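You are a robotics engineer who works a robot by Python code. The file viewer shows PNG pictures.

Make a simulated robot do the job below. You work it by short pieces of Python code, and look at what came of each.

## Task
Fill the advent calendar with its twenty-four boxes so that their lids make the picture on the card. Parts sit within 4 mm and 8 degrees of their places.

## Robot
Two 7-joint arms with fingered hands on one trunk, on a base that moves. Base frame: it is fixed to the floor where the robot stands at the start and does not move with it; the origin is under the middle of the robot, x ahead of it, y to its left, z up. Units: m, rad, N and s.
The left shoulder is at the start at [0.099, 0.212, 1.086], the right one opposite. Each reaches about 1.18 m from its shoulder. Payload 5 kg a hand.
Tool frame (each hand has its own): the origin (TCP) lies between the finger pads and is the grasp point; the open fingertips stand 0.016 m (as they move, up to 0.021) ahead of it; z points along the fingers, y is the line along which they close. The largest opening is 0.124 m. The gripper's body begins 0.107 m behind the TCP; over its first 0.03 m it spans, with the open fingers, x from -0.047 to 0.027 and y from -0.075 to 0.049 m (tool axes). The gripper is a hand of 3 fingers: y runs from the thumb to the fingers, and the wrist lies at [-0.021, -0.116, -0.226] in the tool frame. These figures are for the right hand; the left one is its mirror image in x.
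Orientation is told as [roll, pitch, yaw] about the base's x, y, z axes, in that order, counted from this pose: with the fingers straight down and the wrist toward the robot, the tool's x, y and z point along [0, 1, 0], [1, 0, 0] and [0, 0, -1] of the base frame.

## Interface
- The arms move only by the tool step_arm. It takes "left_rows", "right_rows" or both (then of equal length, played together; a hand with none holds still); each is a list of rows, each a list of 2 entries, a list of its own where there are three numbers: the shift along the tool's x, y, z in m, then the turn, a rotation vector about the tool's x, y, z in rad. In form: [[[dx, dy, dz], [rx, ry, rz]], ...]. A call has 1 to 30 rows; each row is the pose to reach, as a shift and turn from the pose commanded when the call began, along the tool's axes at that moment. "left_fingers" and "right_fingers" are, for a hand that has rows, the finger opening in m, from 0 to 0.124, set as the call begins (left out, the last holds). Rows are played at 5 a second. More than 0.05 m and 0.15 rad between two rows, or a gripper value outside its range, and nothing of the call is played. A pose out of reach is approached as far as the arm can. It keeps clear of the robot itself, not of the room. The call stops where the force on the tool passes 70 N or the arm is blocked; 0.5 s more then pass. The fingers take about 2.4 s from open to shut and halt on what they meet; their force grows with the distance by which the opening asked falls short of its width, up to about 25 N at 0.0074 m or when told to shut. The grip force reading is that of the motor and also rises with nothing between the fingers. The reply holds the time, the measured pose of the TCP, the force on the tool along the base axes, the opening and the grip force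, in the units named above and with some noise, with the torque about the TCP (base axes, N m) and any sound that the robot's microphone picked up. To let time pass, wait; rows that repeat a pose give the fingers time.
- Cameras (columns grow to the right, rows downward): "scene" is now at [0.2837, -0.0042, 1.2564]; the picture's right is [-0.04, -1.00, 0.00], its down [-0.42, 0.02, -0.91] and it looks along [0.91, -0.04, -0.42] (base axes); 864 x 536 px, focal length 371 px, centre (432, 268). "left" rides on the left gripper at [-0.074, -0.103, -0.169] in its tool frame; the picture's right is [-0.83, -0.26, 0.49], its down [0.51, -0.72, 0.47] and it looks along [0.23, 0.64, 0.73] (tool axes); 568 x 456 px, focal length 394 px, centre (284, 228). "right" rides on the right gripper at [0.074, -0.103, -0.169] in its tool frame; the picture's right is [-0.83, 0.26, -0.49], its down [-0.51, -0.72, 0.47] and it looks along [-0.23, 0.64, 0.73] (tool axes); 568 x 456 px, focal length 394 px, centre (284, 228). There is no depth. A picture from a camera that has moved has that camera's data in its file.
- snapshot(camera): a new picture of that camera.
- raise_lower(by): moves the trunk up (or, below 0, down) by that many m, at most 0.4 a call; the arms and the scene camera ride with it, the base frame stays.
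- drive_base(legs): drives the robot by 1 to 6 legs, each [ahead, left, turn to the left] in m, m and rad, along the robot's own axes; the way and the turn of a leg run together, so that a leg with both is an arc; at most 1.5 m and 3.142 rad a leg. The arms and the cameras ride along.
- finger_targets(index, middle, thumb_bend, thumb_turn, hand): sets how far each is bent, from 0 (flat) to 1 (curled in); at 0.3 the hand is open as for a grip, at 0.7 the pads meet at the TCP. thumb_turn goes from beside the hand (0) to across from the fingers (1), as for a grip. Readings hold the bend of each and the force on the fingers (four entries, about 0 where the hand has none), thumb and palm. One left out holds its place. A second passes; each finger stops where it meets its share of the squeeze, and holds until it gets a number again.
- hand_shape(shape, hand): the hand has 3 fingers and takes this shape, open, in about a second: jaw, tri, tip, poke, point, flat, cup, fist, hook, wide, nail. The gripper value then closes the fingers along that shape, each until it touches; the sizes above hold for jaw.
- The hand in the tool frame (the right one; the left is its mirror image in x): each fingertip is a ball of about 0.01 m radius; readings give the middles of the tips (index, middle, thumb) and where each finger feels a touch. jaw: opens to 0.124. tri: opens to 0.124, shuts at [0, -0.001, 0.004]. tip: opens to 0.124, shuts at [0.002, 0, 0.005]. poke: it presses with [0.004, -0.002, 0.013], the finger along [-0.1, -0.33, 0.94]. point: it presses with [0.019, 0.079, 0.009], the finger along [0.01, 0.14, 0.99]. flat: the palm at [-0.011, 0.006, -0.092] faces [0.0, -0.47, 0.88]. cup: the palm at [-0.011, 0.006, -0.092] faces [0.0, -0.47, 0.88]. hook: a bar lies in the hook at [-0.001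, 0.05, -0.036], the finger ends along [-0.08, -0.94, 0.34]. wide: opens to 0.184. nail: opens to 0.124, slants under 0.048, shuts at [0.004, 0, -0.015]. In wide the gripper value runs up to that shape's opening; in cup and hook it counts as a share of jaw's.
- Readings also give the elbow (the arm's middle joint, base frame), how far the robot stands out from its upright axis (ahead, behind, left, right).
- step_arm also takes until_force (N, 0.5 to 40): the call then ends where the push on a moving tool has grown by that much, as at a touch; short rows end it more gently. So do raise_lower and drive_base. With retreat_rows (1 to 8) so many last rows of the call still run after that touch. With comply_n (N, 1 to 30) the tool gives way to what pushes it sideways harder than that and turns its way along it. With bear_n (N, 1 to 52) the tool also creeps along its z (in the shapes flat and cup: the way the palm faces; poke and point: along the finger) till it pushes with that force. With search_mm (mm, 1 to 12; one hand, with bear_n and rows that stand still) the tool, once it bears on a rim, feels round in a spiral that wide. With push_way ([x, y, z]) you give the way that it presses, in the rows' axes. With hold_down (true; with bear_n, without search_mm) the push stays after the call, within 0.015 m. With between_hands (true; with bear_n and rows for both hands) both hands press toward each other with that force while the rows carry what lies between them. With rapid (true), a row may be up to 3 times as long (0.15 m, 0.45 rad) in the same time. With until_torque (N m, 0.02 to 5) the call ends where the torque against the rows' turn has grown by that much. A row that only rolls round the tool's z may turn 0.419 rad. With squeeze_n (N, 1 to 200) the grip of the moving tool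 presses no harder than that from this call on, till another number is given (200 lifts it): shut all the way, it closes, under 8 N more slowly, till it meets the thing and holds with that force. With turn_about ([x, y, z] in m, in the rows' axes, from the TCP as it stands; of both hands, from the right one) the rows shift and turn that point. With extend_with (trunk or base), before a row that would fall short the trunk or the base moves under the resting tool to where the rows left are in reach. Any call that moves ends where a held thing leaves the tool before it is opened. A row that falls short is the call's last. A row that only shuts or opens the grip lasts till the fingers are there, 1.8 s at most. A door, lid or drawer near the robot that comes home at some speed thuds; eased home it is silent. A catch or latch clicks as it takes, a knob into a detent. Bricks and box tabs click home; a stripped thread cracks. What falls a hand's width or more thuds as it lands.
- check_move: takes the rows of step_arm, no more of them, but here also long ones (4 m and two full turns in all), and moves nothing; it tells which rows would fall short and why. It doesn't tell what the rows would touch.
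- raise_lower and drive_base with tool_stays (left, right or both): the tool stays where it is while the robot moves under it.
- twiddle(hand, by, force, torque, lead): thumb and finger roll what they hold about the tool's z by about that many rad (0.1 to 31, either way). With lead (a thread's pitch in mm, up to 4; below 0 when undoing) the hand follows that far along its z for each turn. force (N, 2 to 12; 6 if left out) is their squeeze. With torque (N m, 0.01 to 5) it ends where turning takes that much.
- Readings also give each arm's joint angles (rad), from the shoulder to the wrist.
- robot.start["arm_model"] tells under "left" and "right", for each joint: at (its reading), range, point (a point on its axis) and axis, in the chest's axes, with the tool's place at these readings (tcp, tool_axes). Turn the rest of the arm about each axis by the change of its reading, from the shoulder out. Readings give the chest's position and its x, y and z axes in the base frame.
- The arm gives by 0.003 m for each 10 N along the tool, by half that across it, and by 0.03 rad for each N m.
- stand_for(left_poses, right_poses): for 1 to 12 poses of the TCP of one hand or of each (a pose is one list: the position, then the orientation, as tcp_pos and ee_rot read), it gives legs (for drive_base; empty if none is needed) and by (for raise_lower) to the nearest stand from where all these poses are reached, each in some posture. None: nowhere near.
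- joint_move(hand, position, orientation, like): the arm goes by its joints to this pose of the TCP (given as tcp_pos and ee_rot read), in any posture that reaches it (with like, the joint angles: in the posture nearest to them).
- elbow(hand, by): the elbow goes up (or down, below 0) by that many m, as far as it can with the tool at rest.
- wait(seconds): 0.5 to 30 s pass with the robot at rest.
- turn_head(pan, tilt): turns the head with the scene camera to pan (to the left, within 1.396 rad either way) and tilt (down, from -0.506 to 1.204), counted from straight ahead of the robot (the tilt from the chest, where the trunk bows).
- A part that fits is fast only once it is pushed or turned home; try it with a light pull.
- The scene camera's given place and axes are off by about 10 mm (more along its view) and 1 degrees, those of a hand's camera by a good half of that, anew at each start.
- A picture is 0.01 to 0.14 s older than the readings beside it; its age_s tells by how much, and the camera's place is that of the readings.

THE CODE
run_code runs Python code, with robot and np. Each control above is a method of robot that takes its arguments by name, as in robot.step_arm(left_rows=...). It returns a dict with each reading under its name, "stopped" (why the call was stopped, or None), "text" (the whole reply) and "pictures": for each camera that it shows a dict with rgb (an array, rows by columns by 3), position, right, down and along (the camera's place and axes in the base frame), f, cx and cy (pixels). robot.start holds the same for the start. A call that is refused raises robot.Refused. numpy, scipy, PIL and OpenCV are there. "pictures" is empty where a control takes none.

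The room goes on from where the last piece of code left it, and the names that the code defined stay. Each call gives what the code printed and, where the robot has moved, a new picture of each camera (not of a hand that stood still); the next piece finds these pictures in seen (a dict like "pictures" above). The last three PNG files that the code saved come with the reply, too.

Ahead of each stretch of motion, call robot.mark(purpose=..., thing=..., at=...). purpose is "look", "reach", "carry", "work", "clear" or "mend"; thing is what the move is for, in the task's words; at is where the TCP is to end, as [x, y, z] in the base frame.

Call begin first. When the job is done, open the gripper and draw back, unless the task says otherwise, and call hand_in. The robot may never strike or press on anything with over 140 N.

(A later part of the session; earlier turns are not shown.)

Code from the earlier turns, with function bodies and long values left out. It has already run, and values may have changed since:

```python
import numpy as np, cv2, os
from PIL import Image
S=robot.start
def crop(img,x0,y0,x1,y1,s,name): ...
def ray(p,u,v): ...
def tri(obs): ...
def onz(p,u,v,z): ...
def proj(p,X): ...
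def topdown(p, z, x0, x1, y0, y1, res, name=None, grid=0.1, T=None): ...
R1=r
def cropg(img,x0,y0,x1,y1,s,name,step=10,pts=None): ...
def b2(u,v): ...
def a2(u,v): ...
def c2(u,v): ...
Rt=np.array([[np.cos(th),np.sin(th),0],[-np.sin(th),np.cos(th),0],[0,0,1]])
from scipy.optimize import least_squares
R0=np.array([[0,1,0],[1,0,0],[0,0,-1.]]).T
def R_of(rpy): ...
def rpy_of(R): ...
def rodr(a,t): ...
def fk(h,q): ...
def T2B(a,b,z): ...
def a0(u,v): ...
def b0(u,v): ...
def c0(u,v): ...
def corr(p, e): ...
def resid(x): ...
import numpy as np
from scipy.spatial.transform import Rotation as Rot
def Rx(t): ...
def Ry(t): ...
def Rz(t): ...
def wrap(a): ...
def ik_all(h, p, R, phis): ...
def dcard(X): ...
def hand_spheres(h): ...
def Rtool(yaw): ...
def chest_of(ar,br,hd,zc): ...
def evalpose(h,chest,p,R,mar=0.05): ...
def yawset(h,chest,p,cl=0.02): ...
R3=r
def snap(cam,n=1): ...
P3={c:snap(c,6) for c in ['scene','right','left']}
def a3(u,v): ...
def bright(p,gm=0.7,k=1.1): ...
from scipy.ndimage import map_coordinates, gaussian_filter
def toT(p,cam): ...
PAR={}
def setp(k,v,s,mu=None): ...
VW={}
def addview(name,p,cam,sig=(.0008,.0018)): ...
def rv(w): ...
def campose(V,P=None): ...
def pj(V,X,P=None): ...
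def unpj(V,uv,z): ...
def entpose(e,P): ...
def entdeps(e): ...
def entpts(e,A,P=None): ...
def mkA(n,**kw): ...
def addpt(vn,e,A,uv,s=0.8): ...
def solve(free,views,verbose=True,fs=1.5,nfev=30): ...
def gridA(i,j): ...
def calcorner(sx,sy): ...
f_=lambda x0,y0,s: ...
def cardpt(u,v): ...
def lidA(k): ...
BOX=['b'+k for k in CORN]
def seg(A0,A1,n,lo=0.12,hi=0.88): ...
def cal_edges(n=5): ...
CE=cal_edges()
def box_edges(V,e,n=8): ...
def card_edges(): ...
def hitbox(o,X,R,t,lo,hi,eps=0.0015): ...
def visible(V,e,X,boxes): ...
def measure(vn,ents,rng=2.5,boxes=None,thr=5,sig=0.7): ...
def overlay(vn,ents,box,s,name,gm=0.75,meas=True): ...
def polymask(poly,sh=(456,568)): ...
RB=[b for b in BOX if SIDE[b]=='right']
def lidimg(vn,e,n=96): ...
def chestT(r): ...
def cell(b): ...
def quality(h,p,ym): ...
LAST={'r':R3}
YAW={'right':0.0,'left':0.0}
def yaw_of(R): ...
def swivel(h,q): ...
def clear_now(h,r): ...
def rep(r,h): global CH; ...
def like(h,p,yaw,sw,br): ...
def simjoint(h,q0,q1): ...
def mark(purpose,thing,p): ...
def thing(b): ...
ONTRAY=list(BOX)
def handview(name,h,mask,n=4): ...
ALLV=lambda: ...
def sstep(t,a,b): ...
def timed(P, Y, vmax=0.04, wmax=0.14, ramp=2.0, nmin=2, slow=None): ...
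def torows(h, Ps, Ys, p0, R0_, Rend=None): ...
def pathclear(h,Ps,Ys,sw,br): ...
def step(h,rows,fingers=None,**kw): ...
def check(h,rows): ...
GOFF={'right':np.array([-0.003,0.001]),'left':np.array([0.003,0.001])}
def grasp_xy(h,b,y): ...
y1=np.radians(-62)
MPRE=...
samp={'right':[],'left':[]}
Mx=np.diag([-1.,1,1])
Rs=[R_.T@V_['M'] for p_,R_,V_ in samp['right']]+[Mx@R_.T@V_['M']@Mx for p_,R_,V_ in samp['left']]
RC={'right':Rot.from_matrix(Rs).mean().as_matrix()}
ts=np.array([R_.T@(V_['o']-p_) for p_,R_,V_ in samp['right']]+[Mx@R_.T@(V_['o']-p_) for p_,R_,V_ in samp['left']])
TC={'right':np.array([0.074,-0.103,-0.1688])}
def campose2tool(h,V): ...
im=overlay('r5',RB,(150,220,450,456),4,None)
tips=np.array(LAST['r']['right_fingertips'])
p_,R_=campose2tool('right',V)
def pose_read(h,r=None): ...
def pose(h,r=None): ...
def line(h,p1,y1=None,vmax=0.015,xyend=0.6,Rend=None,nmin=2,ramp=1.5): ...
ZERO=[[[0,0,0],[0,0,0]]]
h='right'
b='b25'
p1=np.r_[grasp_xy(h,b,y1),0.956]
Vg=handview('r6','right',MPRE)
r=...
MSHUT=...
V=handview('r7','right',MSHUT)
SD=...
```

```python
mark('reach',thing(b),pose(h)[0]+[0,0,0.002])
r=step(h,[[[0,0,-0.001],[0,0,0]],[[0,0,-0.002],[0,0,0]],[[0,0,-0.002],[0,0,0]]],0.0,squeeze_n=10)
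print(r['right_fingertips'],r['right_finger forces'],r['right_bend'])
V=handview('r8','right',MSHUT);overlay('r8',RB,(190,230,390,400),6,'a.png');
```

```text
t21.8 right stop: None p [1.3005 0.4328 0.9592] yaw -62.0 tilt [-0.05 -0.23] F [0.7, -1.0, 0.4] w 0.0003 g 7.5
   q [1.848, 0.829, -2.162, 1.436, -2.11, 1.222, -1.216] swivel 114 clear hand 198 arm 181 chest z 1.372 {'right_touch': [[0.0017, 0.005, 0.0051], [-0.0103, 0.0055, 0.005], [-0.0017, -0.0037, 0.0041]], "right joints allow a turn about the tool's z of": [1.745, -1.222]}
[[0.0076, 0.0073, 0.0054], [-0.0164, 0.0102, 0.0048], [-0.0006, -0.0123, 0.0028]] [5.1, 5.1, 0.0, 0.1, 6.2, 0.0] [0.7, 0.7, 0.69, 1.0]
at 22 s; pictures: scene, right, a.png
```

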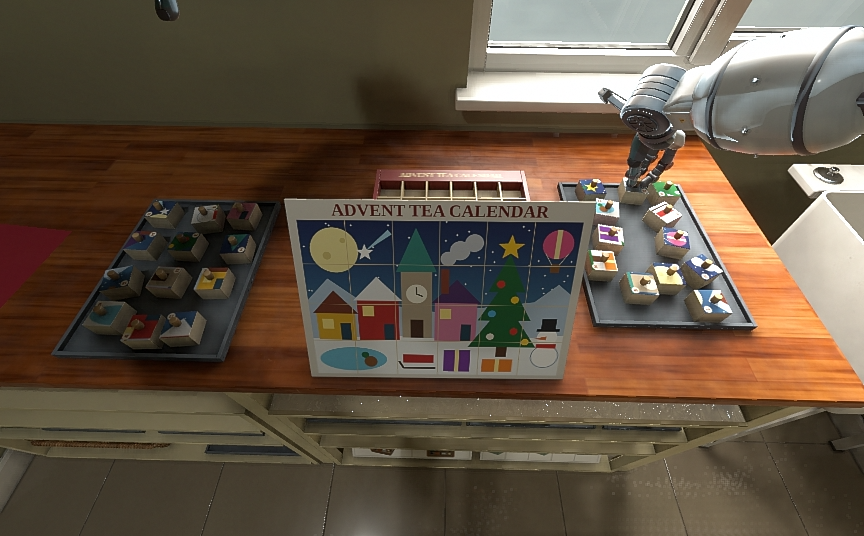

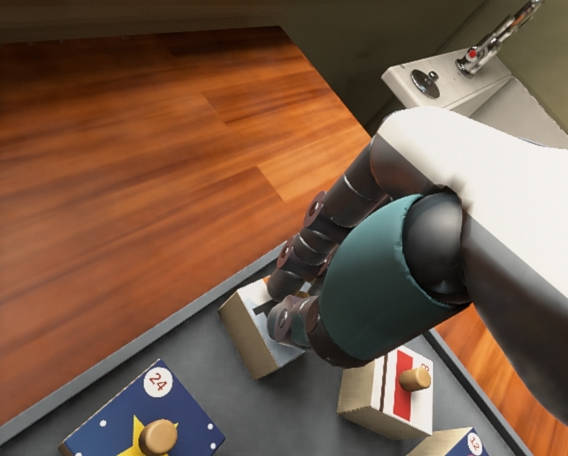

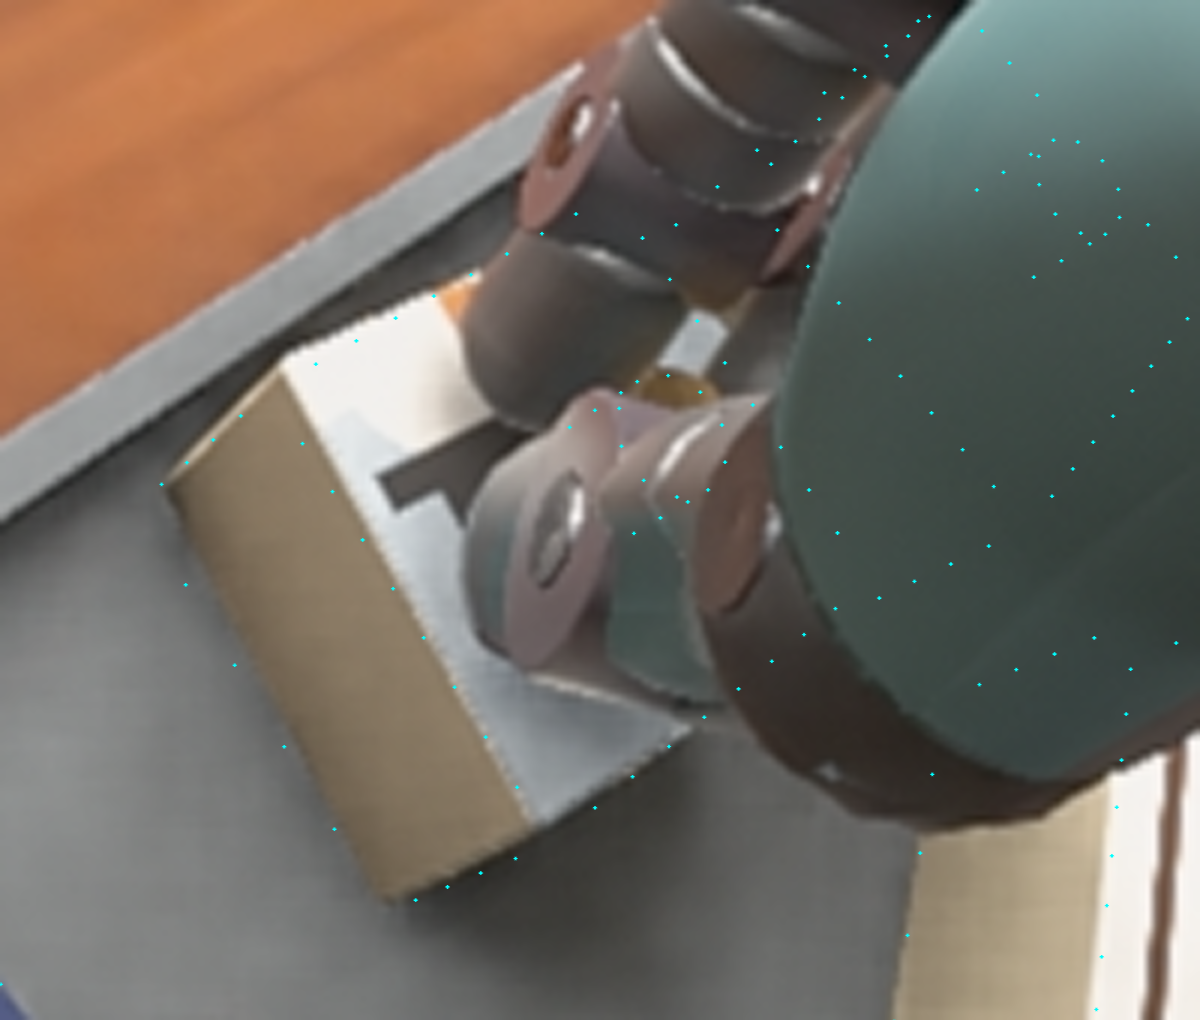

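```python
MSHUT=polymask([(263,335),(265,312),(275,301),(264,288),(266,275),(275,252),(290,228),(320,180),(395,100),(440,98),(568,140),(568,440),(470,320),(375,368),(340,372),(308,354),(272,344)])
def toolpose(V):
    n=PAR['v_'+V['name']];return V['tcp']+n[:3],rv(n[3:])@V['Rt']
HELD={}
def knob_from_touch(h,r):
    T=r.get(h+'_touch')
    if not T or any(t is None for t in T): return None
    T=np.array(T,float);f=least_squares(lambda c:np.linalg.norm(T[:,:2]-c,axis=1)-0.006,T[:,:2].mean(0));return f.x
def inhand(h,b,V,init=None,name='a.png',rngs=(7,4,2,1.5),zs=0.0012):
    # box pose in the hand frame H (x=tool y,y=tool x,z up)
    W_=dict(cam=h,o=R0@TC[h],M=R0@RC[h],f=V['f'],cx=V['cx'],cy=V['cy'],img=V['img'],meas=[],pts=[],name='H',mask=V['mask'],boxes=[],hand=True);VW['H']=W_;setp('v_H',[0]*6,1e-6)
    kn=knob_from_touch(h,LAST['r']);kn=GOFF[h] if kn is None else kn
    if init is None:
        pt,Rt_=toolpose(V);init=[kn[1],kn[0],float(wrap(PAR[b][2]-yaw_of(Rt_))),PAR['bz'][0]-pt[2],0,0];z0=init[3]
    else: z0=HELD[h]['z0']
    setp('held',init,[.0012,.0012,.15,zs,.04,.04],[kn[1],kn[0],init[2],z0,0,0])
    for rng in rngs:
        measure('H',['held'],rng=rng,sig=0.5);SD=solve(['held'],['H'],verbose=False,nfev=8,fs=2 if rng<3 else 5)
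    e,A,uv,n,s=W_['meas'][0];rr=((pj(W_,entpts(e,A))-uv)*n).sum(1);c=PAR['held'].copy()
    print('   in hand: xy',(c[:2]*1e3).round(1),'(touch',(kn[::-1]*1e3).round(1),') z %.1f yaw %.1f (was %.1f) tilt'%(c[3]*1e3,np.degrees(c[2]),np.degrees(init[2])),np.degrees(c[4:]).round(1),'sd',(SD['held']*[1e3,1e3,57,1e3,57,57]).round(1),'n',len(rr),'med %.2f out %.2f'%(np.median(np.abs(rr)),np.mean(np.abs(rr)>1)))
    HELD[h]=dict(b=b,c=c,z0=z0);x0=190 if h=='right' else 178
    im=overlay('H',['held'],(x0,235,x0+200,400),4,name);del VW['H'];return im
_visible=visible
def visible(V,e,X,boxes):
    if V.get('hand'):
        R,t,s=entpose(e,PAR);low=((X-t)@R)[:,2]<1e-4
        return low&~hitbox(campose(V)[0],X,R,t,np.array([-s[2],-s[2],0]),np.array([s[2],s[2],s[3]+.001]))
    return _visible(V,e,X,boxes)
_be=box_edges
def box_edges(V,e,n=8): return _be(V,e,20 if V.get('hand') else n)
V['mask']=MSHUT
inhand(h,b,V);
def heldpose(h):
    c=HELD[h]['c'];return R0.T@Rz(c[2])@Ry(c[4])@Rx(c[5]),R0.T@np.array([c[0],c[1],c[3]])   # in tool frame
def carry_plan(h,b,yp,zh=1.003,ztop=1.04,via=None):
    p0,R0_=pose(h);y0=YAW[h]+float(wrap(yaw_of(R0_)-YAW[h]))
    y1=PAR['cal'][2]-HELD[h]['c'][2];y1=yp+float(wrap(y1-yp))
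    p1=np.r_[cell(b)-(Rtool(y1)@heldpose(h)[1])[:2],zh]
    return arc_path(p0,y0,p1,y1,ztop,via)
def arc_path(p0,y0,p1,y1,ztop,via=None,zup=1.0,zdn=1.015,ywin=(0,1),vmax=0.04,wmax=0.14):
    # straight up to zup, round into the travel at ztop, round down from zdn
    n=400;u=np.linspace(0,1,n)
    if via is None: xy=p0[:2]+(p1[:2]-p0[:2])*u[:,None]
    else: xy=((1-u)**2)[:,None]*p0[:2]+(2*u*(1-u))[:,None]*np.array(via)+(u**2)[:,None]*p1[:2]
    uy=np.clip((u-ywin[0])/(ywin[1]-ywin[0]),0,1)
    if ywin!=(0,1): uy=np.convolve(np.r_[np.zeros(30),uy,np.ones(30)],np.ones(61)/61,'valid');uy=(uy-uy[0])/(uy[-1]-uy[0])
    Y=y0+(y1-y0)*uy
    Lr=max(np.linalg.norm(p1[:2]-p0[:2])/0.04,abs(y1-y0)/0.14,1e-3);k=min(0.5,1.2/Lr)
    za,zb=max(zup,p0[2]),max(zdn,p1[2])
    fu=np.sqrt(1-(1-np.clip(u/k,0,1))**2);fd=np.sqrt(1-(1-np.clip((1-u)/k,0,1))**2)
    z=ztop-(ztop-za)*(1-fu)-(ztop-zb)*(1-fd)
    up=np.linspace(p0[2],za,30)[:-1];dn=np.linspace(zb,p1[2],30)[1:]
    P=np.r_[np.c_[np.tile(p0[:2],(29,1)),up],np.c_[xy,z],np.c_[np.tile(p1[:2],(29,1)),dn]];Y=np.r_[np.full(29,y0),Y,np.full(29,y1)]
    slow=1+0.5*np.clip((ztop-P[:,2])/0.02,0,1)
    return timed(P,Y,vmax,wmax,ramp=1.5,slow=slow)
Ps,Ys=carry_plan(h,b,np.radians(-240));o=pathclear(h,Ps,Ys,110,1)
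print(np.c_[Ps,np.degrees(Ys),o[:,:2]*1000,o[:,5:]].round(3));rows=torows(h,Ps,Ys,*pose(h));len(rows)<=30 and check(h,rows)
```

```text
in hand: xy [ 0.5 -4.3] (touch [ 2.4 -4.3] ) z -16.2 yaw -128.2 (was -123.2) tilt [-1.5  1.7] sd [0.2 0.1 0.4 0.4 0.4 0.2] n 66 med 0.09 out 0.00
   plan: rows 26 clear hand 129 arm 155 joint margins [1.04 0.96 0.46 1.03 0.72 0.1  1.66] max step 0.13
[[   1.301    0.433    0.968  -61.956  199.367  183.598    1.442   -2.138    1.261   -1.251]
 [   1.301    0.433    0.992  -61.956  203.159  190.761    1.461   -2.113    1.279   -1.264]
 [   1.3      0.435    1.019  -63.095  208.676  198.83     1.478   -2.082    1.312   -1.262]
 [   1.295    0.445    1.039  -69.425  211.334  200.193    1.482   -2.034    1.403   -1.178]
 [   1.289    0.458    1.04   -77.393  210.057  194.16     1.465   -1.99     1.495   -1.059]
 [   1.283    0.471    1.04   -85.374  211.617  189.146    1.442   -1.938    1.578   -0.942]
 [   1.277    0.484    1.04   -93.356  215.78   185.862    1.413   -1.879    1.651   -0.825]
 [   1.271    0.497    1.04  -101.337  221.853  183.893    1.38    -1.813    1.716   -0.708]
 [   1.265    0.509    1.04  -109.318  229.139  182.193    1.345   -1.741    1.772   -0.59 ]
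 [   1.259    0.522    1.04  -117.3    231.678  181.232    1.309   -1.666    1.818   -0.471]
 [   1.252    0.535    1.04  -125.281  225.791  180.659    1.274   -1.586    1.855   -0.349]
 [   1.246    0.548    1.04  -133.263  217.112  180.044    1.241   -1.503    1.882   -0.225]
 [   1.24     0.561    1.04  -141.244  208.895  179.861    1.212   -1.419    1.899   -0.098]
 [   1.234    0.574    1.04  -149.225  201.09   179.825    1.188   -1.333    1.905    0.031]
 [   1.228    0.587    1.04  -157.207  193.295  179.9      1.171   -1.247    1.9      0.162]
 [   1.222    0.6      1.04  -165.188  179.868  180.369    1.162   -1.163    1.883    0.294]
 [   1.216    0.613    1.04  -173.17   167.698  181.135    1.162   -1.083    1.854    0.426]
 [   1.21     0.626    1.04  -181.151  157.042  182.134    1.172   -1.007    1.813    0.558]
 [   1.204    0.639    1.04  -189.132  148.15   183.259    1.191   -0.937    1.759    0.688]
 [   1.198    0.652    1.04  -197.114  141.235  183.664    1.22    -0.876    1.693    0.816]
 [   1.192    0.664    1.04  -205.095  136.425  183.942    1.257   -0.823    1.616    0.942]
 [   1.186    0.677    1.04  -213.076  132.717  182.641    1.302   -0.78     1.529    1.067]
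 [   1.18     0.69     1.04  -221.058  129.469  180.093    1.353   -0.747    1.434    1.19 ]
 [   1.174    0.703    1.034 -228.717  129.274  172.924    1.405   -0.731    1.331    1.306]
 [   1.171    0.708    1.012 -232.126  137.178  159.063    1.417   -0.74     1.269    1.346]
 [   1.171    0.708    1.003 -232.126  139.46   154.888    1.411   -0.746    1.263    1.341]]
   check: every row is in reach
at 22 s; pictures: scene, a.png
```

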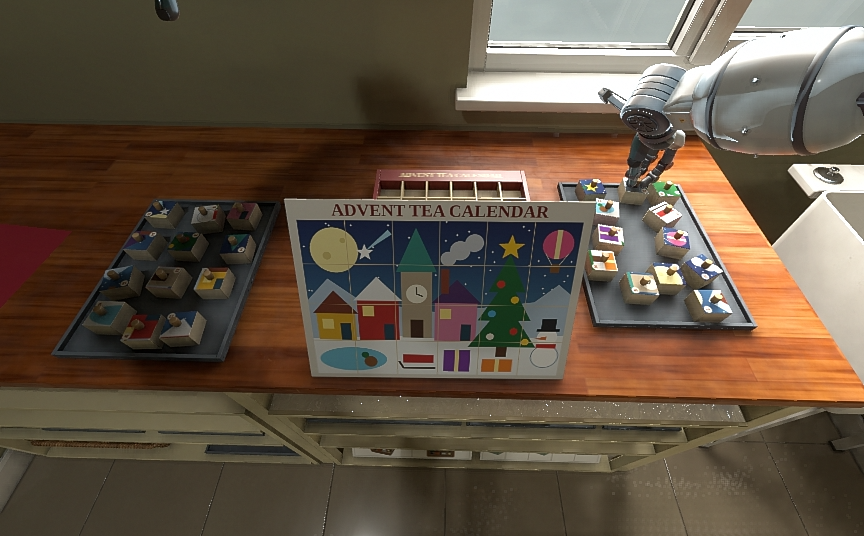

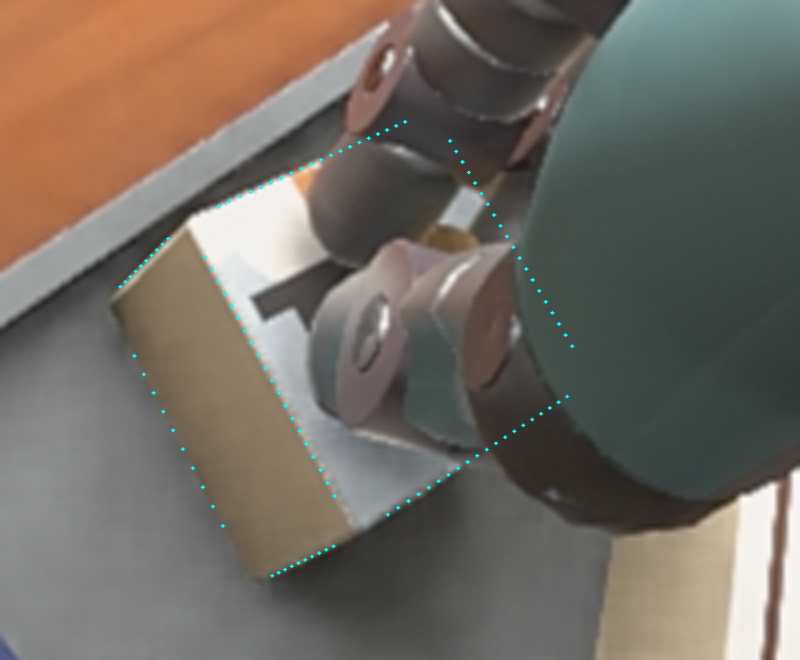

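```python
mark('carry',thing(b),Ps[-1])
r=step(h,rows);print(Ps[-1],np.degrees(Ys[-1]),r['right_finger forces'])
ONTRAY.remove(b)
V=handview('r9','right',MSHUT);V['boxes']=list(ONTRAY)
inhand(h,b,V,init=HELD[h]['c']);
```

```text
t27.5 right stop: None p [1.1708 0.7073 1.0035] yaw -232.1 tilt [0.   0.01] F [-0.3, -0.1, 0.5] w 0.0013 g 10.5
   q [1.791, 0.719, -1.958, 1.419, -0.798, 1.288, 1.372] swivel 107 clear hand 139 arm 154 chest z 1.373 {'right_touch': [[0.0016, 0.0045, 0.0045], [-0.0101, 0.0057, 0.0049], [-0.0006, -0.0052, 0.0053]], "right joints allow a turn about the tool's z of": [1.222, -4.712]}
[1.1713 0.7082 1.003 ] -232.12645551910802 [5.4, 6.7, 0.0, 0.0, 9.0, 0.0]
   in hand: xy [ 1.9 -5. ] (touch [ 1.2 -4.1] ) z -17.8 yaw -129.4 (was -128.2) tilt [-0.4 -2.4] sd [0.2 0.1 0.4 0.4 0.4 0.2] n 64 med 0.08 out 0.00
at 27 s; pictures: scene, right, a.png
```

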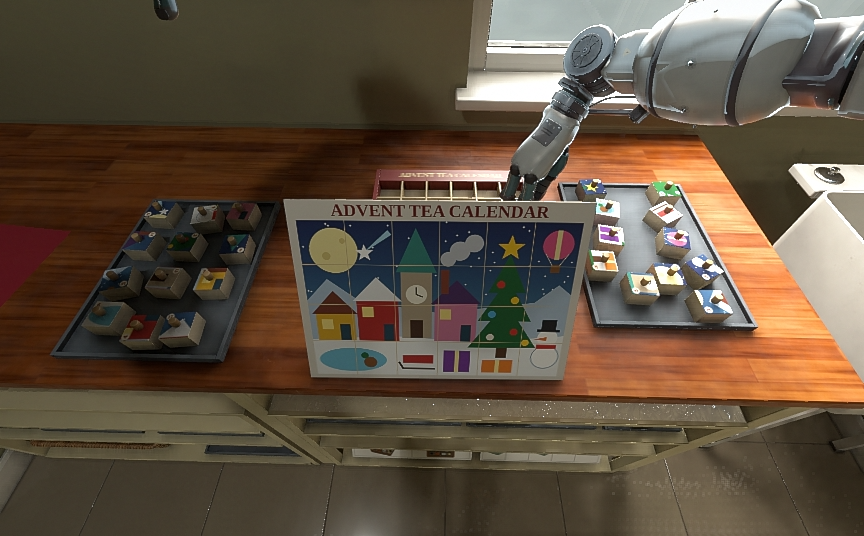

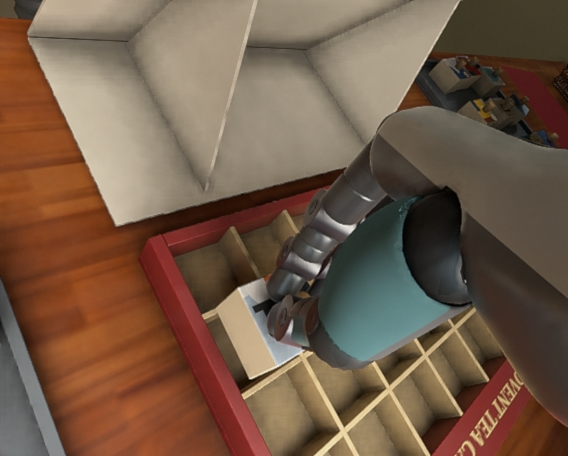

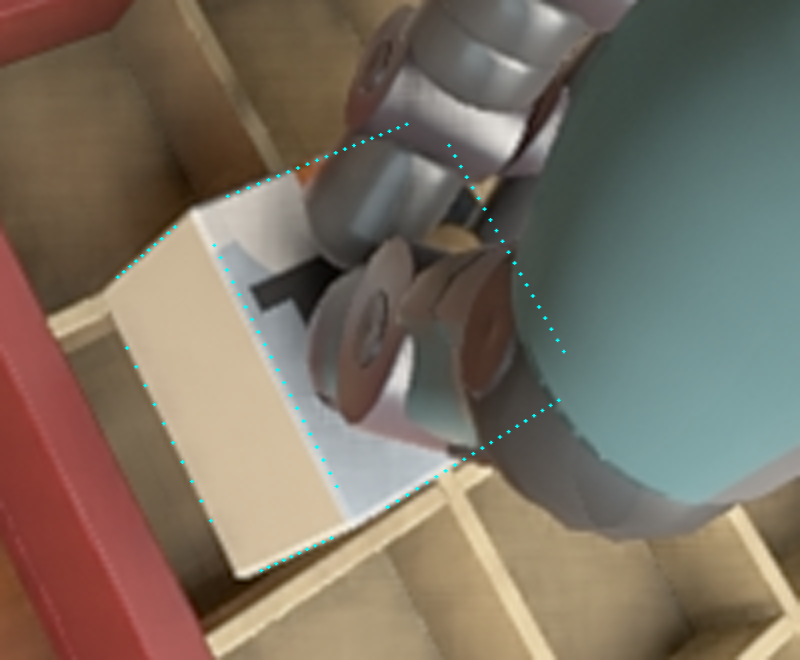

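```python
V9=snap('right',12);VW['r9']['img']=V9['f32'];VW['r9'].pop('sm',None)
cropg(V9['rgb'],205,265,315,390,9,'a.png')
cropg(VW['r6']['img'].astype(np.uint8),325,335,445,450,9,'b.png')
cropg(V9['rgb'],120,170,520,456,3,'c.png')
```

```text
at 27 s; pictures: a.png, b.png, c.png
```

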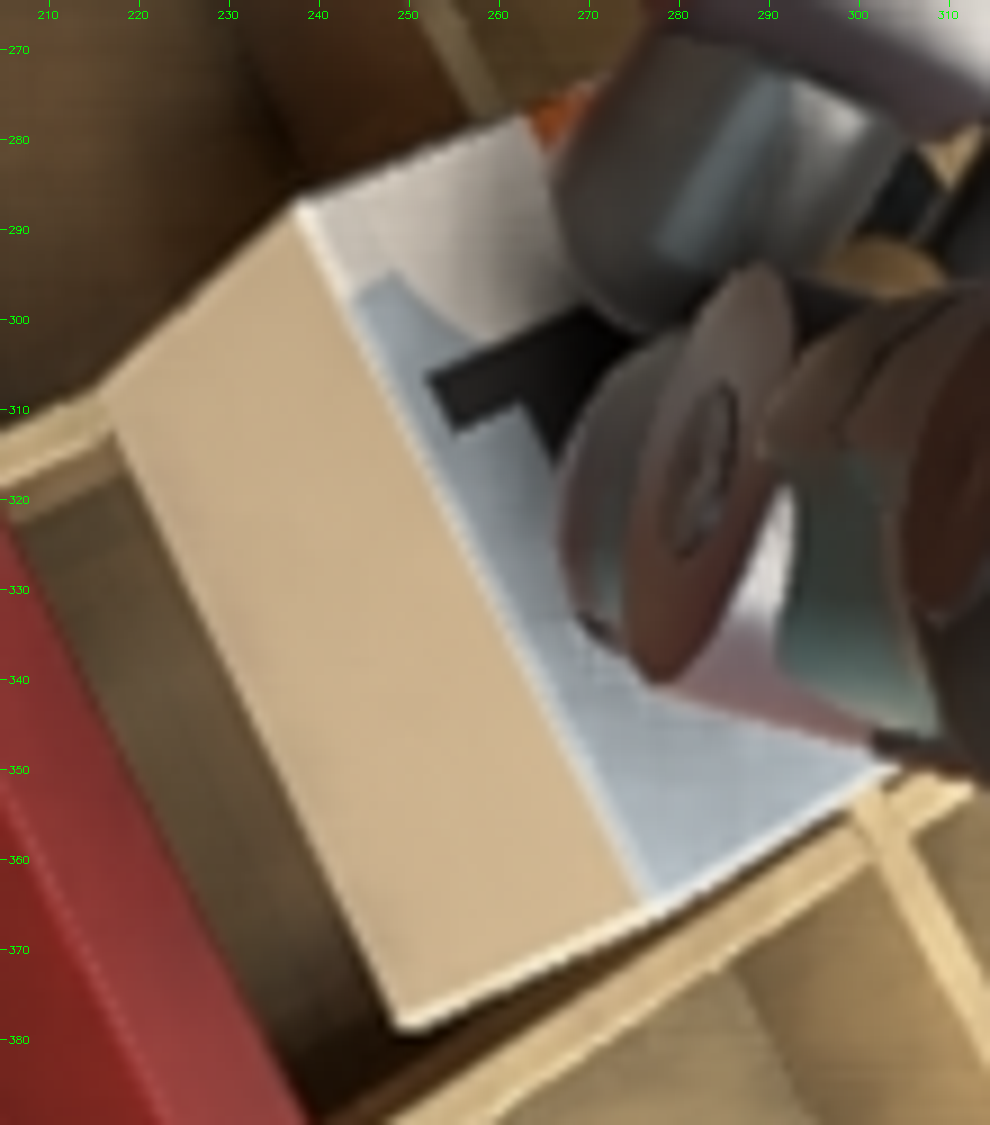

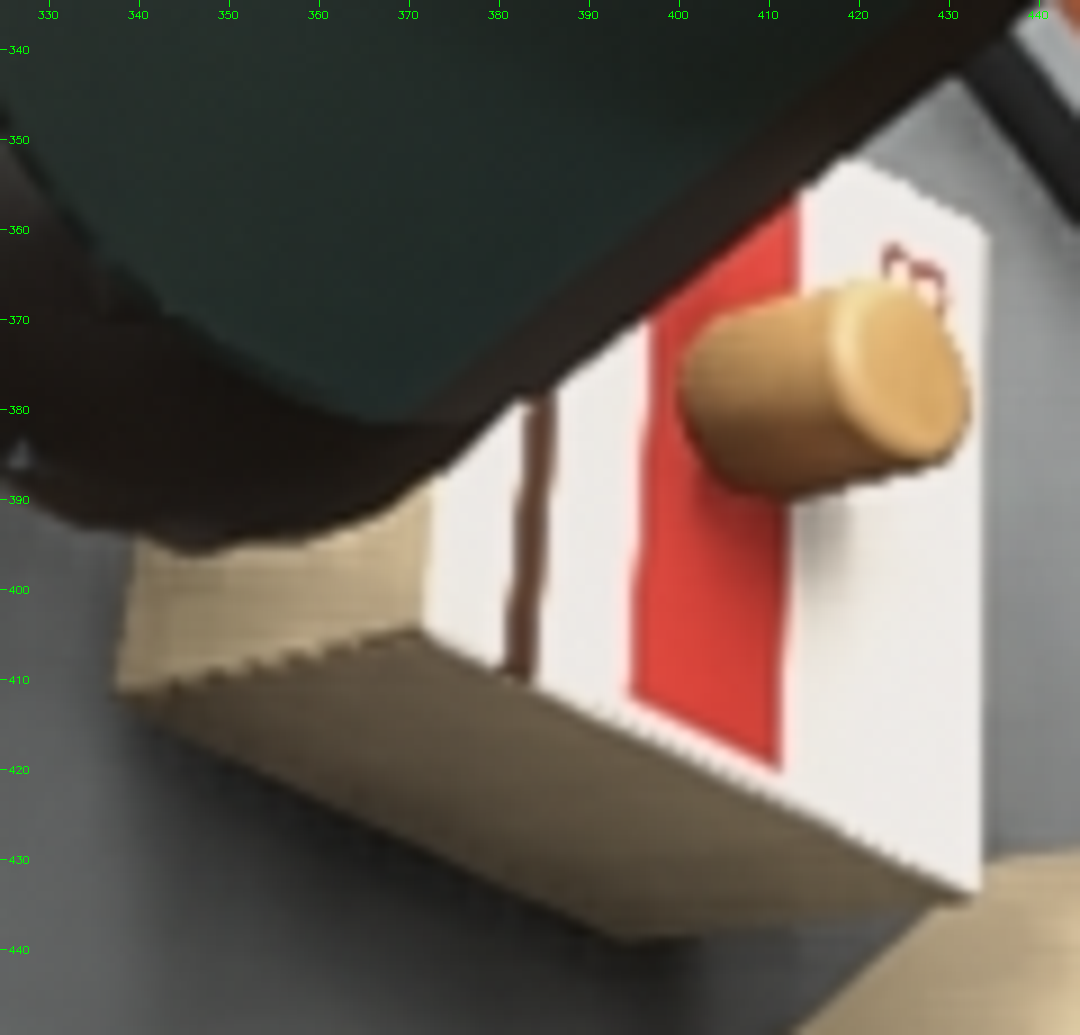

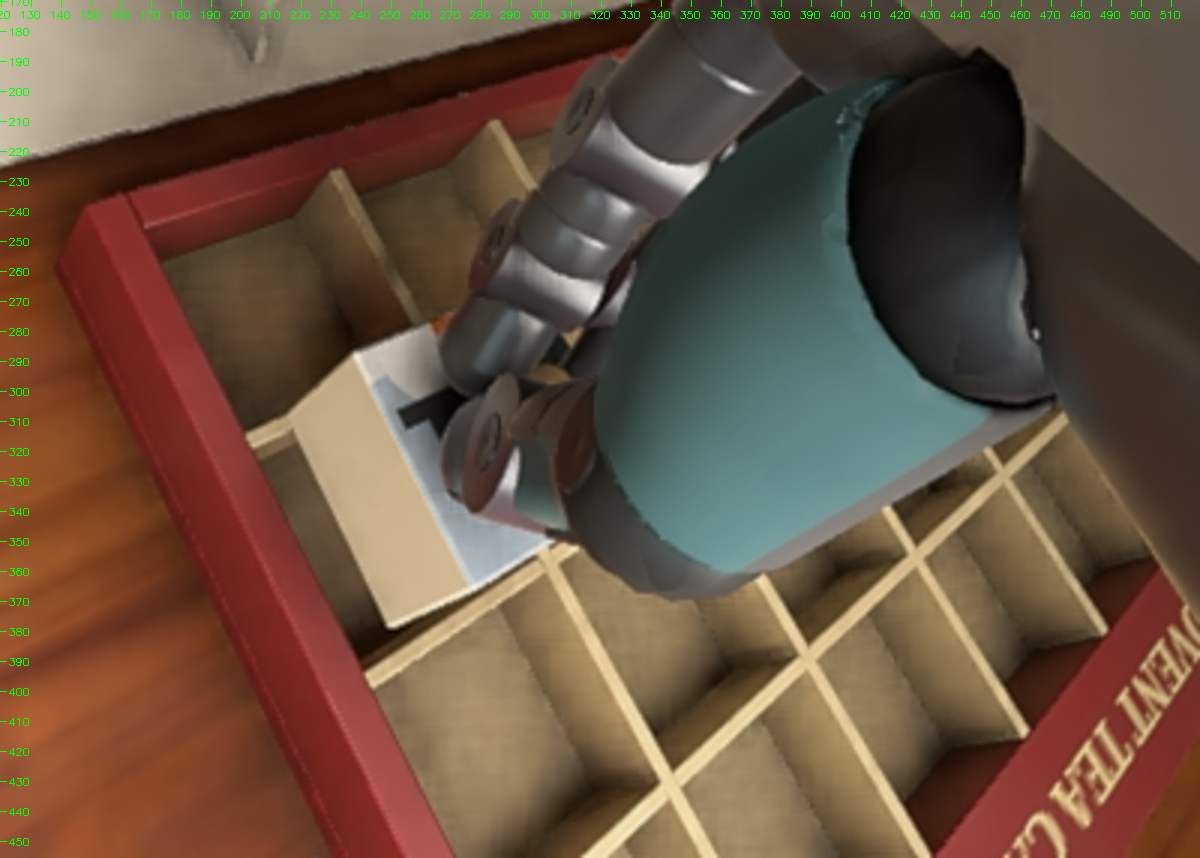

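```python
def feat(img):
    s=img.sum(-1,keepdims=True)+30
    return np.concatenate([(img+10)/s*600,img.mean(-1,keepdims=True)*0.45],-1)
def measure(vn,ents,rng=2.5,boxes=None,thr=4,sig=0.7):
    V=VW[vn];boxes=V.get('boxes',BOX) if boxes is None else boxes
    if 'sm' not in V:
        V['sm']=gaussian_filter(V['img'],(0.6,0.6,0))
    if 'ft' not in V: V['ft']=feat(V['sm'])
    H_,W_=V['sm'].shape[:2];V['meas']=[m for m in V['meas'] if m[0] not in ents]
    for e in ents:
        A,D=CE if e=='cal' else card_edges() if e=='card' else box_edges(V,e)
        X=entpts(e,A);uv=pj(V,X);tg=pj(V,entpts(e,A+0.01*D))-uv;tg/=np.linalg.norm(tg,axis=1)[:,None]+1e-12;n=np.stack([-tg[:,1],tg[:,0]],1)
        o,M,_,_=campose(V)
        ok=(uv[:,0]>5)&(uv[:,0]<W_-6)&(uv[:,1]>5)&(uv[:,1]<H_-6)&((X-o)@M[:,2]>0.05)&visible(V,e,X,boxes)
        for mk in ('mask','mask2'):
            if V.get(mk) is not None:
                ii=np.clip(uv.round().astype(int),0,[W_-1,H_-1]);ok&=~V[mk][ii[:,1],ii[:,0]]
        if not ok.any(): continue
        A,uv,tg,n=A[ok],uv[ok],tg[ok],n[ok]
        ss=np.arange(-rng-0.75,rng+0.76,0.25);Pp=uv[:,None,None]+ss[None,:,None,None]*n[:,None,None]+np.array([-1.,0,1.])[None,None,:,None]*tg[:,None,None]
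        F=V['ft'] if (e=='held' or (e[0]=='b' and V['cam']!='scene')) else V['sm']
        I=np.stack([map_coordinates(F[...,c],[Pp[...,1],Pp[...,0]],order=1,mode='nearest') for c in range(F.shape[2])],-1).mean(2)
        G=np.linalg.norm(I[:,4:]-I[:,:-4],axis=-1);sc=ss[2:-2]
        pk=np.zeros_like(G,bool);pk[:,1:-1]=(G[:,1:-1]>=G[:,:-2])&(G[:,1:-1]>G[:,2:])
        sco=np.where(pk,G*np.exp(-0.5*(sc/(0.6*rng))**2),0);j=sco.argmax(1);i=np.arange(len(j));good=(sco[i,j]>0)&(G[i,j]>thr);j=np.clip(j,1,len(sc)-2)
        dn=G[i,j-1]-2*G[i,j]+G[i,j+1];dl=sc[j]+0.25*np.clip(0.5*(G[i,j-1]-G[i,j+1])/np.minimum(dn,-1e-6),-1,1)
        if good.any(): V['meas'].append((e,A[good],(uv+dl[:,None]*n)[good],n[good],np.full(good.sum(),sig)))
def heldmask(h,V):
    Rb,tb=heldpose(h);pt,Rt_=toolpose(V);s=PAR['bs']
    C=np.array([[x*s[0],y*s[0],z] for x in (-1,1) for y in (-1,1) for z in (0,-s[1])]);uv=pj(V,(C@Rb.T+tb)@Rt_.T+pt)
    m=np.zeros((456,568),np.uint8);cv2.fillConvexPoly(m,cv2.convexHull(uv.round().astype(np.int32)),1)
    return cv2.dilate(m,np.ones((7,7),np.uint8))>0
V=VW['r9'];V['mask2']=heldmask(h,V)
for rng in (5,3,2,1.5):
    measure('r9',['cal'],rng=rng);SD=solve(list(k for k in PAR if k not in('held','v_H')),ALLV(),nfev=5,verbose=False)
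for n in ('r4','r5','r6','r7'): measure(n,[x for x in RB if not(n=='r7' and x=='b25')],rng=2)
FREE=lambda:[k for k in PAR if k not in('held','v_H')]
SD=solve(FREE(),ALLV(),nfev=6)
for k in ['cam_right','v_r4','v_r5','v_r6','v_r7','v_r9','cal','cals','bz','bs','b24','b04']: print(k,PAR[k],SD[k])
inhand(h,b,V,init=HELD[h]['c'])
overlay('r9',['cal'],(120,170,520,456),3,'b.png');
```

```text
it 5 n 6300 median|r| px 0.24 out>1px 0.04
cam_right [ 0.0006  0.0012 -0.0126 -0.0037 -0.011   0.0019  0.0006  0.0004] [0.0013 0.0013 0.0019 0.0014 0.0013 0.0014 0.0009 0.0009]
v_r4 [ 0.0001 -0.0002  0.0001  0.0001  0.0002 -0.0009] [0.0004 0.0004 0.0005 0.0013 0.0014 0.0012]
v_r5 [-0.0004 -0.0002  0.0003 -0.      0.0006  0.0012] [0.0004 0.0004 0.0004 0.0014 0.0013 0.0009]
v_r6 [ 0.0001 -0.0003 -0.     -0.0005 -0.0003  0.0014] [0.0004 0.0004 0.0004 0.0014 0.0013 0.0009]
v_r7 [ 0.0003  0.001   0.0001 -0.     -0.001   0.0011] [0.0004 0.0004 0.0004 0.0014 0.0013 0.0009]
v_r9 [-0.0002  0.0003 -0.0004 -0.001   0.0008 -0.0007] [0.0007 0.0007 0.0005 0.0013 0.0013 0.0011]
cal [ 1.2047  0.8504 -0.0061  0.9359] [0.0006 0.0006 0.0017 0.0025]
cals [ 0.056   0.0021 -0.0016  0.0094  0.0396  0.0098  0.0004] [0.0001 0.     0.0001 0.0001 0.0002 0.0003 0.0002]
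bz [0.9407] [0.0024]
bs [0.0244 0.0353 0.0061 0.0168] [0.     0.0001 0.     0.0001]
b24 [1.2882 0.3614 1.6206] [0.0005 0.0005 0.0087]
b04 [ 1.2943  0.5265 -1.4961] [0.0004 0.0004 0.0035]
   in hand: xy [ 1.4 -3.5] (touch [ 1.2 -4.1] ) z -15.4 yaw -130.0 (was -129.4) tilt [-1.1 -0.2] sd [0.2 0.1 0.4 0.4 0.4 0.2] n 65 med 0.11 out 0.00
at 27 s; pictures: a.png, b.png
```

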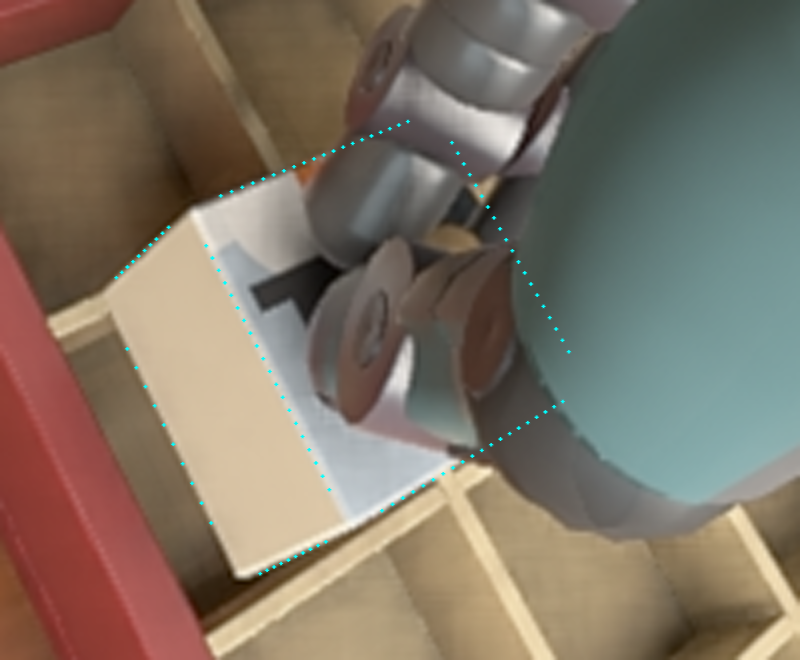

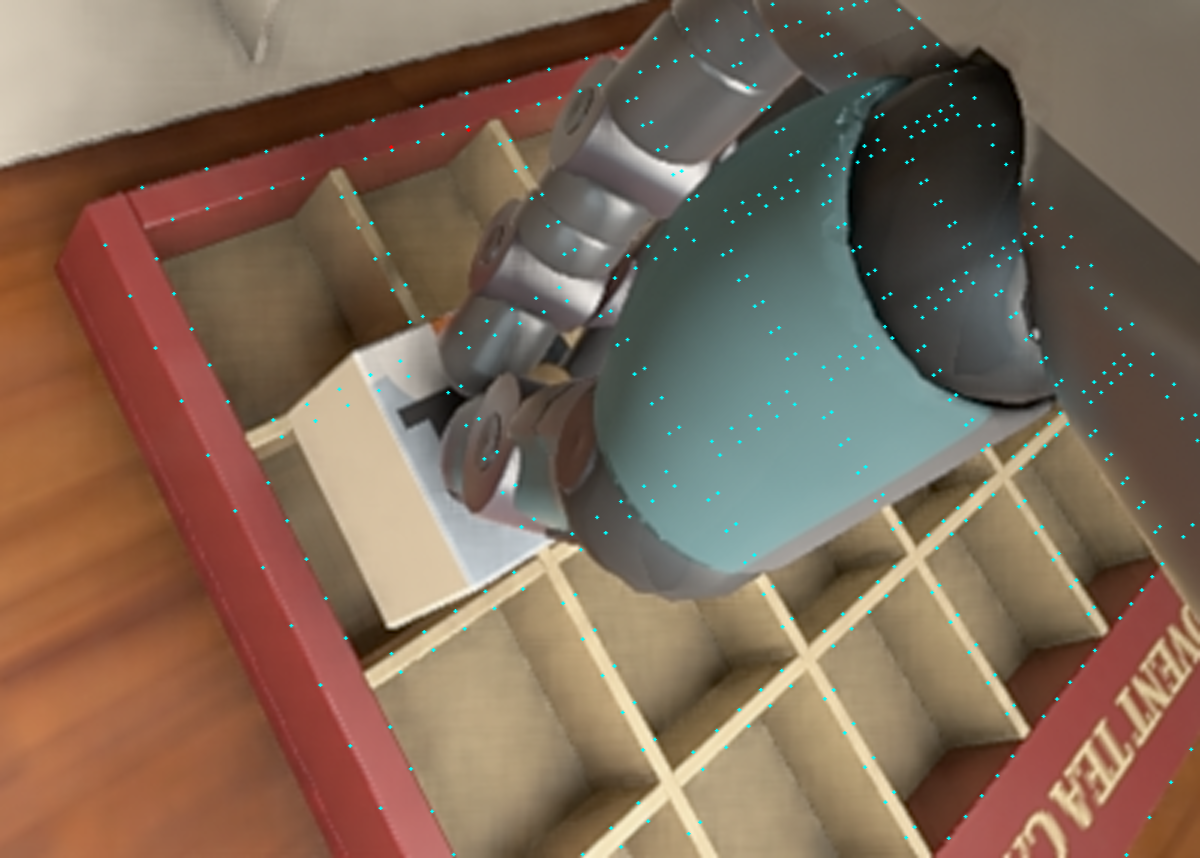

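```python
keep=dict(HELD['right'])
for n in ('r5','r6','r7','r8'):
    V_=VW[n];pt,Rt_=toolpose(V_);Hn=Rt_@R0.T;d=Hn.T@(np.r_[PAR['b25'][:2],PAR['bz'][0]]-pt)
    HELD['right']=dict(z0=d[2]);print(n,'expected',(d*1e3).round(1),'tilt of table in hand',np.degrees([Hn[2,0],Hn[2,1]]).round(2))
    W_=dict(cam=h,o=R0@TC[h],M=R0@RC[h],f=V_['f'],cx=V_['cx'],cy=V_['cy'],img=V_['img'],meas=[],pts=[],name='H',mask=V_['mask'],boxes=[],hand=True);VW['H']=W_
    setp('held',[d[0],d[1],float(wrap(PAR['b25'][2]-yaw_of(Rt_)))-(0.08 if n=='r8' else 0),d[2],0,0],[.005,.005,.1,.005,.04,.04])
    for rng in (5,3,2,1.5): measure('H',['held'],rng=rng,sig=0.5);SD_=solve(['held'],['H'],verbose=False,nfev=8,fs=2)
    print('    fit',(PAR['held']*[1e3,1e3,57.3,1e3,57.3,57.3]).round(1),(SD_['held']*[1e3,1e3,57.3,1e3,57.3,57.3]).round(1));del VW['H']
HELD['right']=keep
```

```text
r5 expected [ -0.   -2.1 -51.2] tilt of table in hand [-0.19  0.09]
    fit [  -0.3   -2.5 -123.4  -48.2   -0.2    0.9] [0.2 0.1 0.3 0.4 0.4 0.2]
r6 expected [  2.6  -2.8 -16.9] tilt of table in hand [ 0.31 -0.08]
    fit [   0.2   -1.8 -123.5  -12.3    0.3    1.3] [0.5 0.2 0.5 1.  0.5 0.3]
r7 expected [  2.5  -2.6 -18.2] tilt of table in hand [ 0.56 -0.  ]
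    fit [  -1.    -1.8 -123.3  -13.5    0.4    1.6] [0.3 0.2 0.4 0.5 0.4 0.2]
r8 expected [  2.   -4.1 -18.6] tilt of table in hand [ 0.18 -0.15]
    fit [   1.    -3.7 -128.5  -14.9   -2.1    2.2] [0.2 0.2 0.4 0.5 0.4 0.2]
at 27 s; pictures: none, as the robot has not moved
```

```python
FAR={'s0','s1','s2','s3','r0','r1','r3','l0','l1','l3'}
setp('bs',list(PAR['bs'][:4])*2,[.002,.003,.001,.002]*2)
def entpts(e,A,P=None):
    R,t,s=entpose(e,P or PAR);return (A@s[:A.shape[-1]])@R.T+t
pad=lambda A:np.concatenate([np.zeros_like(A),A],-1) if A.shape[-1]==4 else A
for n in FAR:
    V_=VW[n]
    V_['pts']=[(e,pad(A) if e[0]=='b' else A,uv,s*1.5) for e,A,uv,s in V_['pts']]
    V_['meas']=[(e,pad(A) if e[0]=='b' else A,uv,nn,s*2.0) for e,A,uv,nn,s in V_['meas']]
def box_edges(V,e,n=8): return _be(V,e,20 if V.get('hand') else (8 if V['name'] in FAR else 14))
VW['r7']['mask']=polymask([(260,340),(264,315),(280,303),(300,305),(305,295),(275,293),(266,275),(285,235),(320,180),(395,100),(440,98),(568,140),(568,440),(470,320),(375,372),(340,378),(268,358)])
VW['r6']['mask']=MPRE|polymask([(274,275),(274,255),(330,255),(330,300),(300,278)])
for rng in (3,2,1.5):
    for n in ('r4','r5','r6','r7'): measure(n,[x for x in RB if not(n=='r7' and x=='b25')],rng=rng)
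    measure('r9',['cal'],rng=rng)
    SD=solve(FREE(),ALLV(),nfev=5)
for k in ['cam_right','v_r4','v_r5','v_r6','v_r7','v_r9','cal','cals','bz','bs','b25','b24','b04']: print(k,PAR[k],SD[k])
def testfit(n,b,dy=0):
    V_=VW[n];hh=V_['cam'];pt,Rt_=toolpose(V_);Hn=Rt_@R0.T;d=Hn.T@(np.r_[PAR[b][:2],PAR['bz'][0]]-pt)
    W_=dict(cam=hh,o=R0@TC[hh],M=R0@RC[hh],f=V_['f'],cx=V_['cx'],cy=V_['cy'],img=V_['img'],meas=[],pts=[],name='H',mask=V_['mask'],boxes=[],hand=True);VW['H']=W_
    setp('held',[d[0],d[1],float(wrap(PAR[b][2]-yaw_of(Rt_)))+dy,d[2],0,0],[.005,.005,.1,.005,.04,.04])
    for rng in (5,3,2,1.5): measure('H',['held'],rng=rng,sig=0.5);SD_=solve(['held'],['H'],verbose=False,nfev=8,fs=2)
    print(n,'expected',(d*1e3).round(1),'    fit',(PAR['held']*[1e3,1e3,57.3,1e3,57.3,57.3]).round(1));del VW['H']
for n in ('r5','r6','r7','r8'): testfit(n,'b25',-0.08 if n=='r8' else 0)
inhand(h,b,V,init=HELD[h]['c'],name=None)
overlay('r6',RB,(200,250,450,450),5,'a.png');
```

```text
it 4 n 6581 median|r| px 0.25 out>1px 0.04
it 4 n 6567 median|r| px 0.24 out>1px 0.04
it 4 n 6554 median|r| px 0.24 out>1px 0.03
cam_right [ 0.0006  0.0009 -0.0121 -0.0052 -0.0112  0.0022  0.0004  0.0002] [0.0014 0.0014 0.002  0.0014 0.0014 0.0016 0.0009 0.0009]
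v_r4 [ 0.     -0.0003  0.0005  0.0002  0.0004 -0.0008] [0.0004 0.0004 0.0005 0.0013 0.0014 0.0011]
v_r5 [-0.0003 -0.0002  0.0002 -0.      0.0003  0.0001] [0.0004 0.0004 0.0004 0.0014 0.0013 0.0009]
v_r6 [ 0.0001 -0.0002 -0.0002 -0.0001 -0.0003  0.0013] [0.0004 0.0004 0.0004 0.0013 0.0013 0.0009]
v_r7 [ 0.0003  0.001  -0.0002 -0.0001 -0.0004  0.0008] [0.0004 0.0004 0.0004 0.0014 0.0013 0.0009]
v_r9 [-0.0003  0.0002 -0.0003 -0.0009  0.0009 -0.0002] [0.0007 0.0007 0.0005 0.0013 0.0013 0.0012]
cal [ 1.2046  0.8503 -0.0061  0.9358] [0.0007 0.0006 0.0021 0.0027]
cals [ 0.056   0.002  -0.0015  0.0095  0.0395  0.0098  0.0006] [0.0001 0.0001 0.0002 0.0002 0.0003 0.0003 0.0002]
bz [0.9406] [0.0026]
bs [0.0244 0.0355 0.0063 0.0165 0.0244 0.0353 0.0058 0.0168] [0.0001 0.0002 0.     0.0002 0.0001 0.0003 0.0001 0.0002]
b25 [1.2979 0.4291 3.05  ] [0.0005 0.0005 0.0042]
b24 [1.2878 0.3613 1.6369] [0.0005 0.0005 0.0077]
b04 [ 1.2937  0.5266 -1.5025] [0.0004 0.0004 0.0031]
r5 expected [ -0.   -2.2 -51.2]     fit [  -0.    -2.5 -123.4  -48.7   -0.2    0.9]
r6 expected [  2.7  -2.8 -16.9]     fit [   0.4   -1.9 -123.5  -12.5    0.3    1.4]
r7 expected [  2.6  -2.6 -18. ]     fit [  -0.8   -1.8 -123.4  -13.7    0.4    1.6]
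r8 expected [  2.   -4.1 -18.7]     fit [   1.2   -3.8 -128.5  -15.2   -2.2    2.2]
   in hand: xy [ 1.6 -3.5] (touch [ 1.2 -4.1] ) z -15.6 yaw -130.1 (was -130.0) tilt [-1.1 -0.1] sd [0.2 0.1 0.4 0.4 0.4 0.2] n 65 med 0.11 out 0.00
at 27 s; pictures: a.png
```

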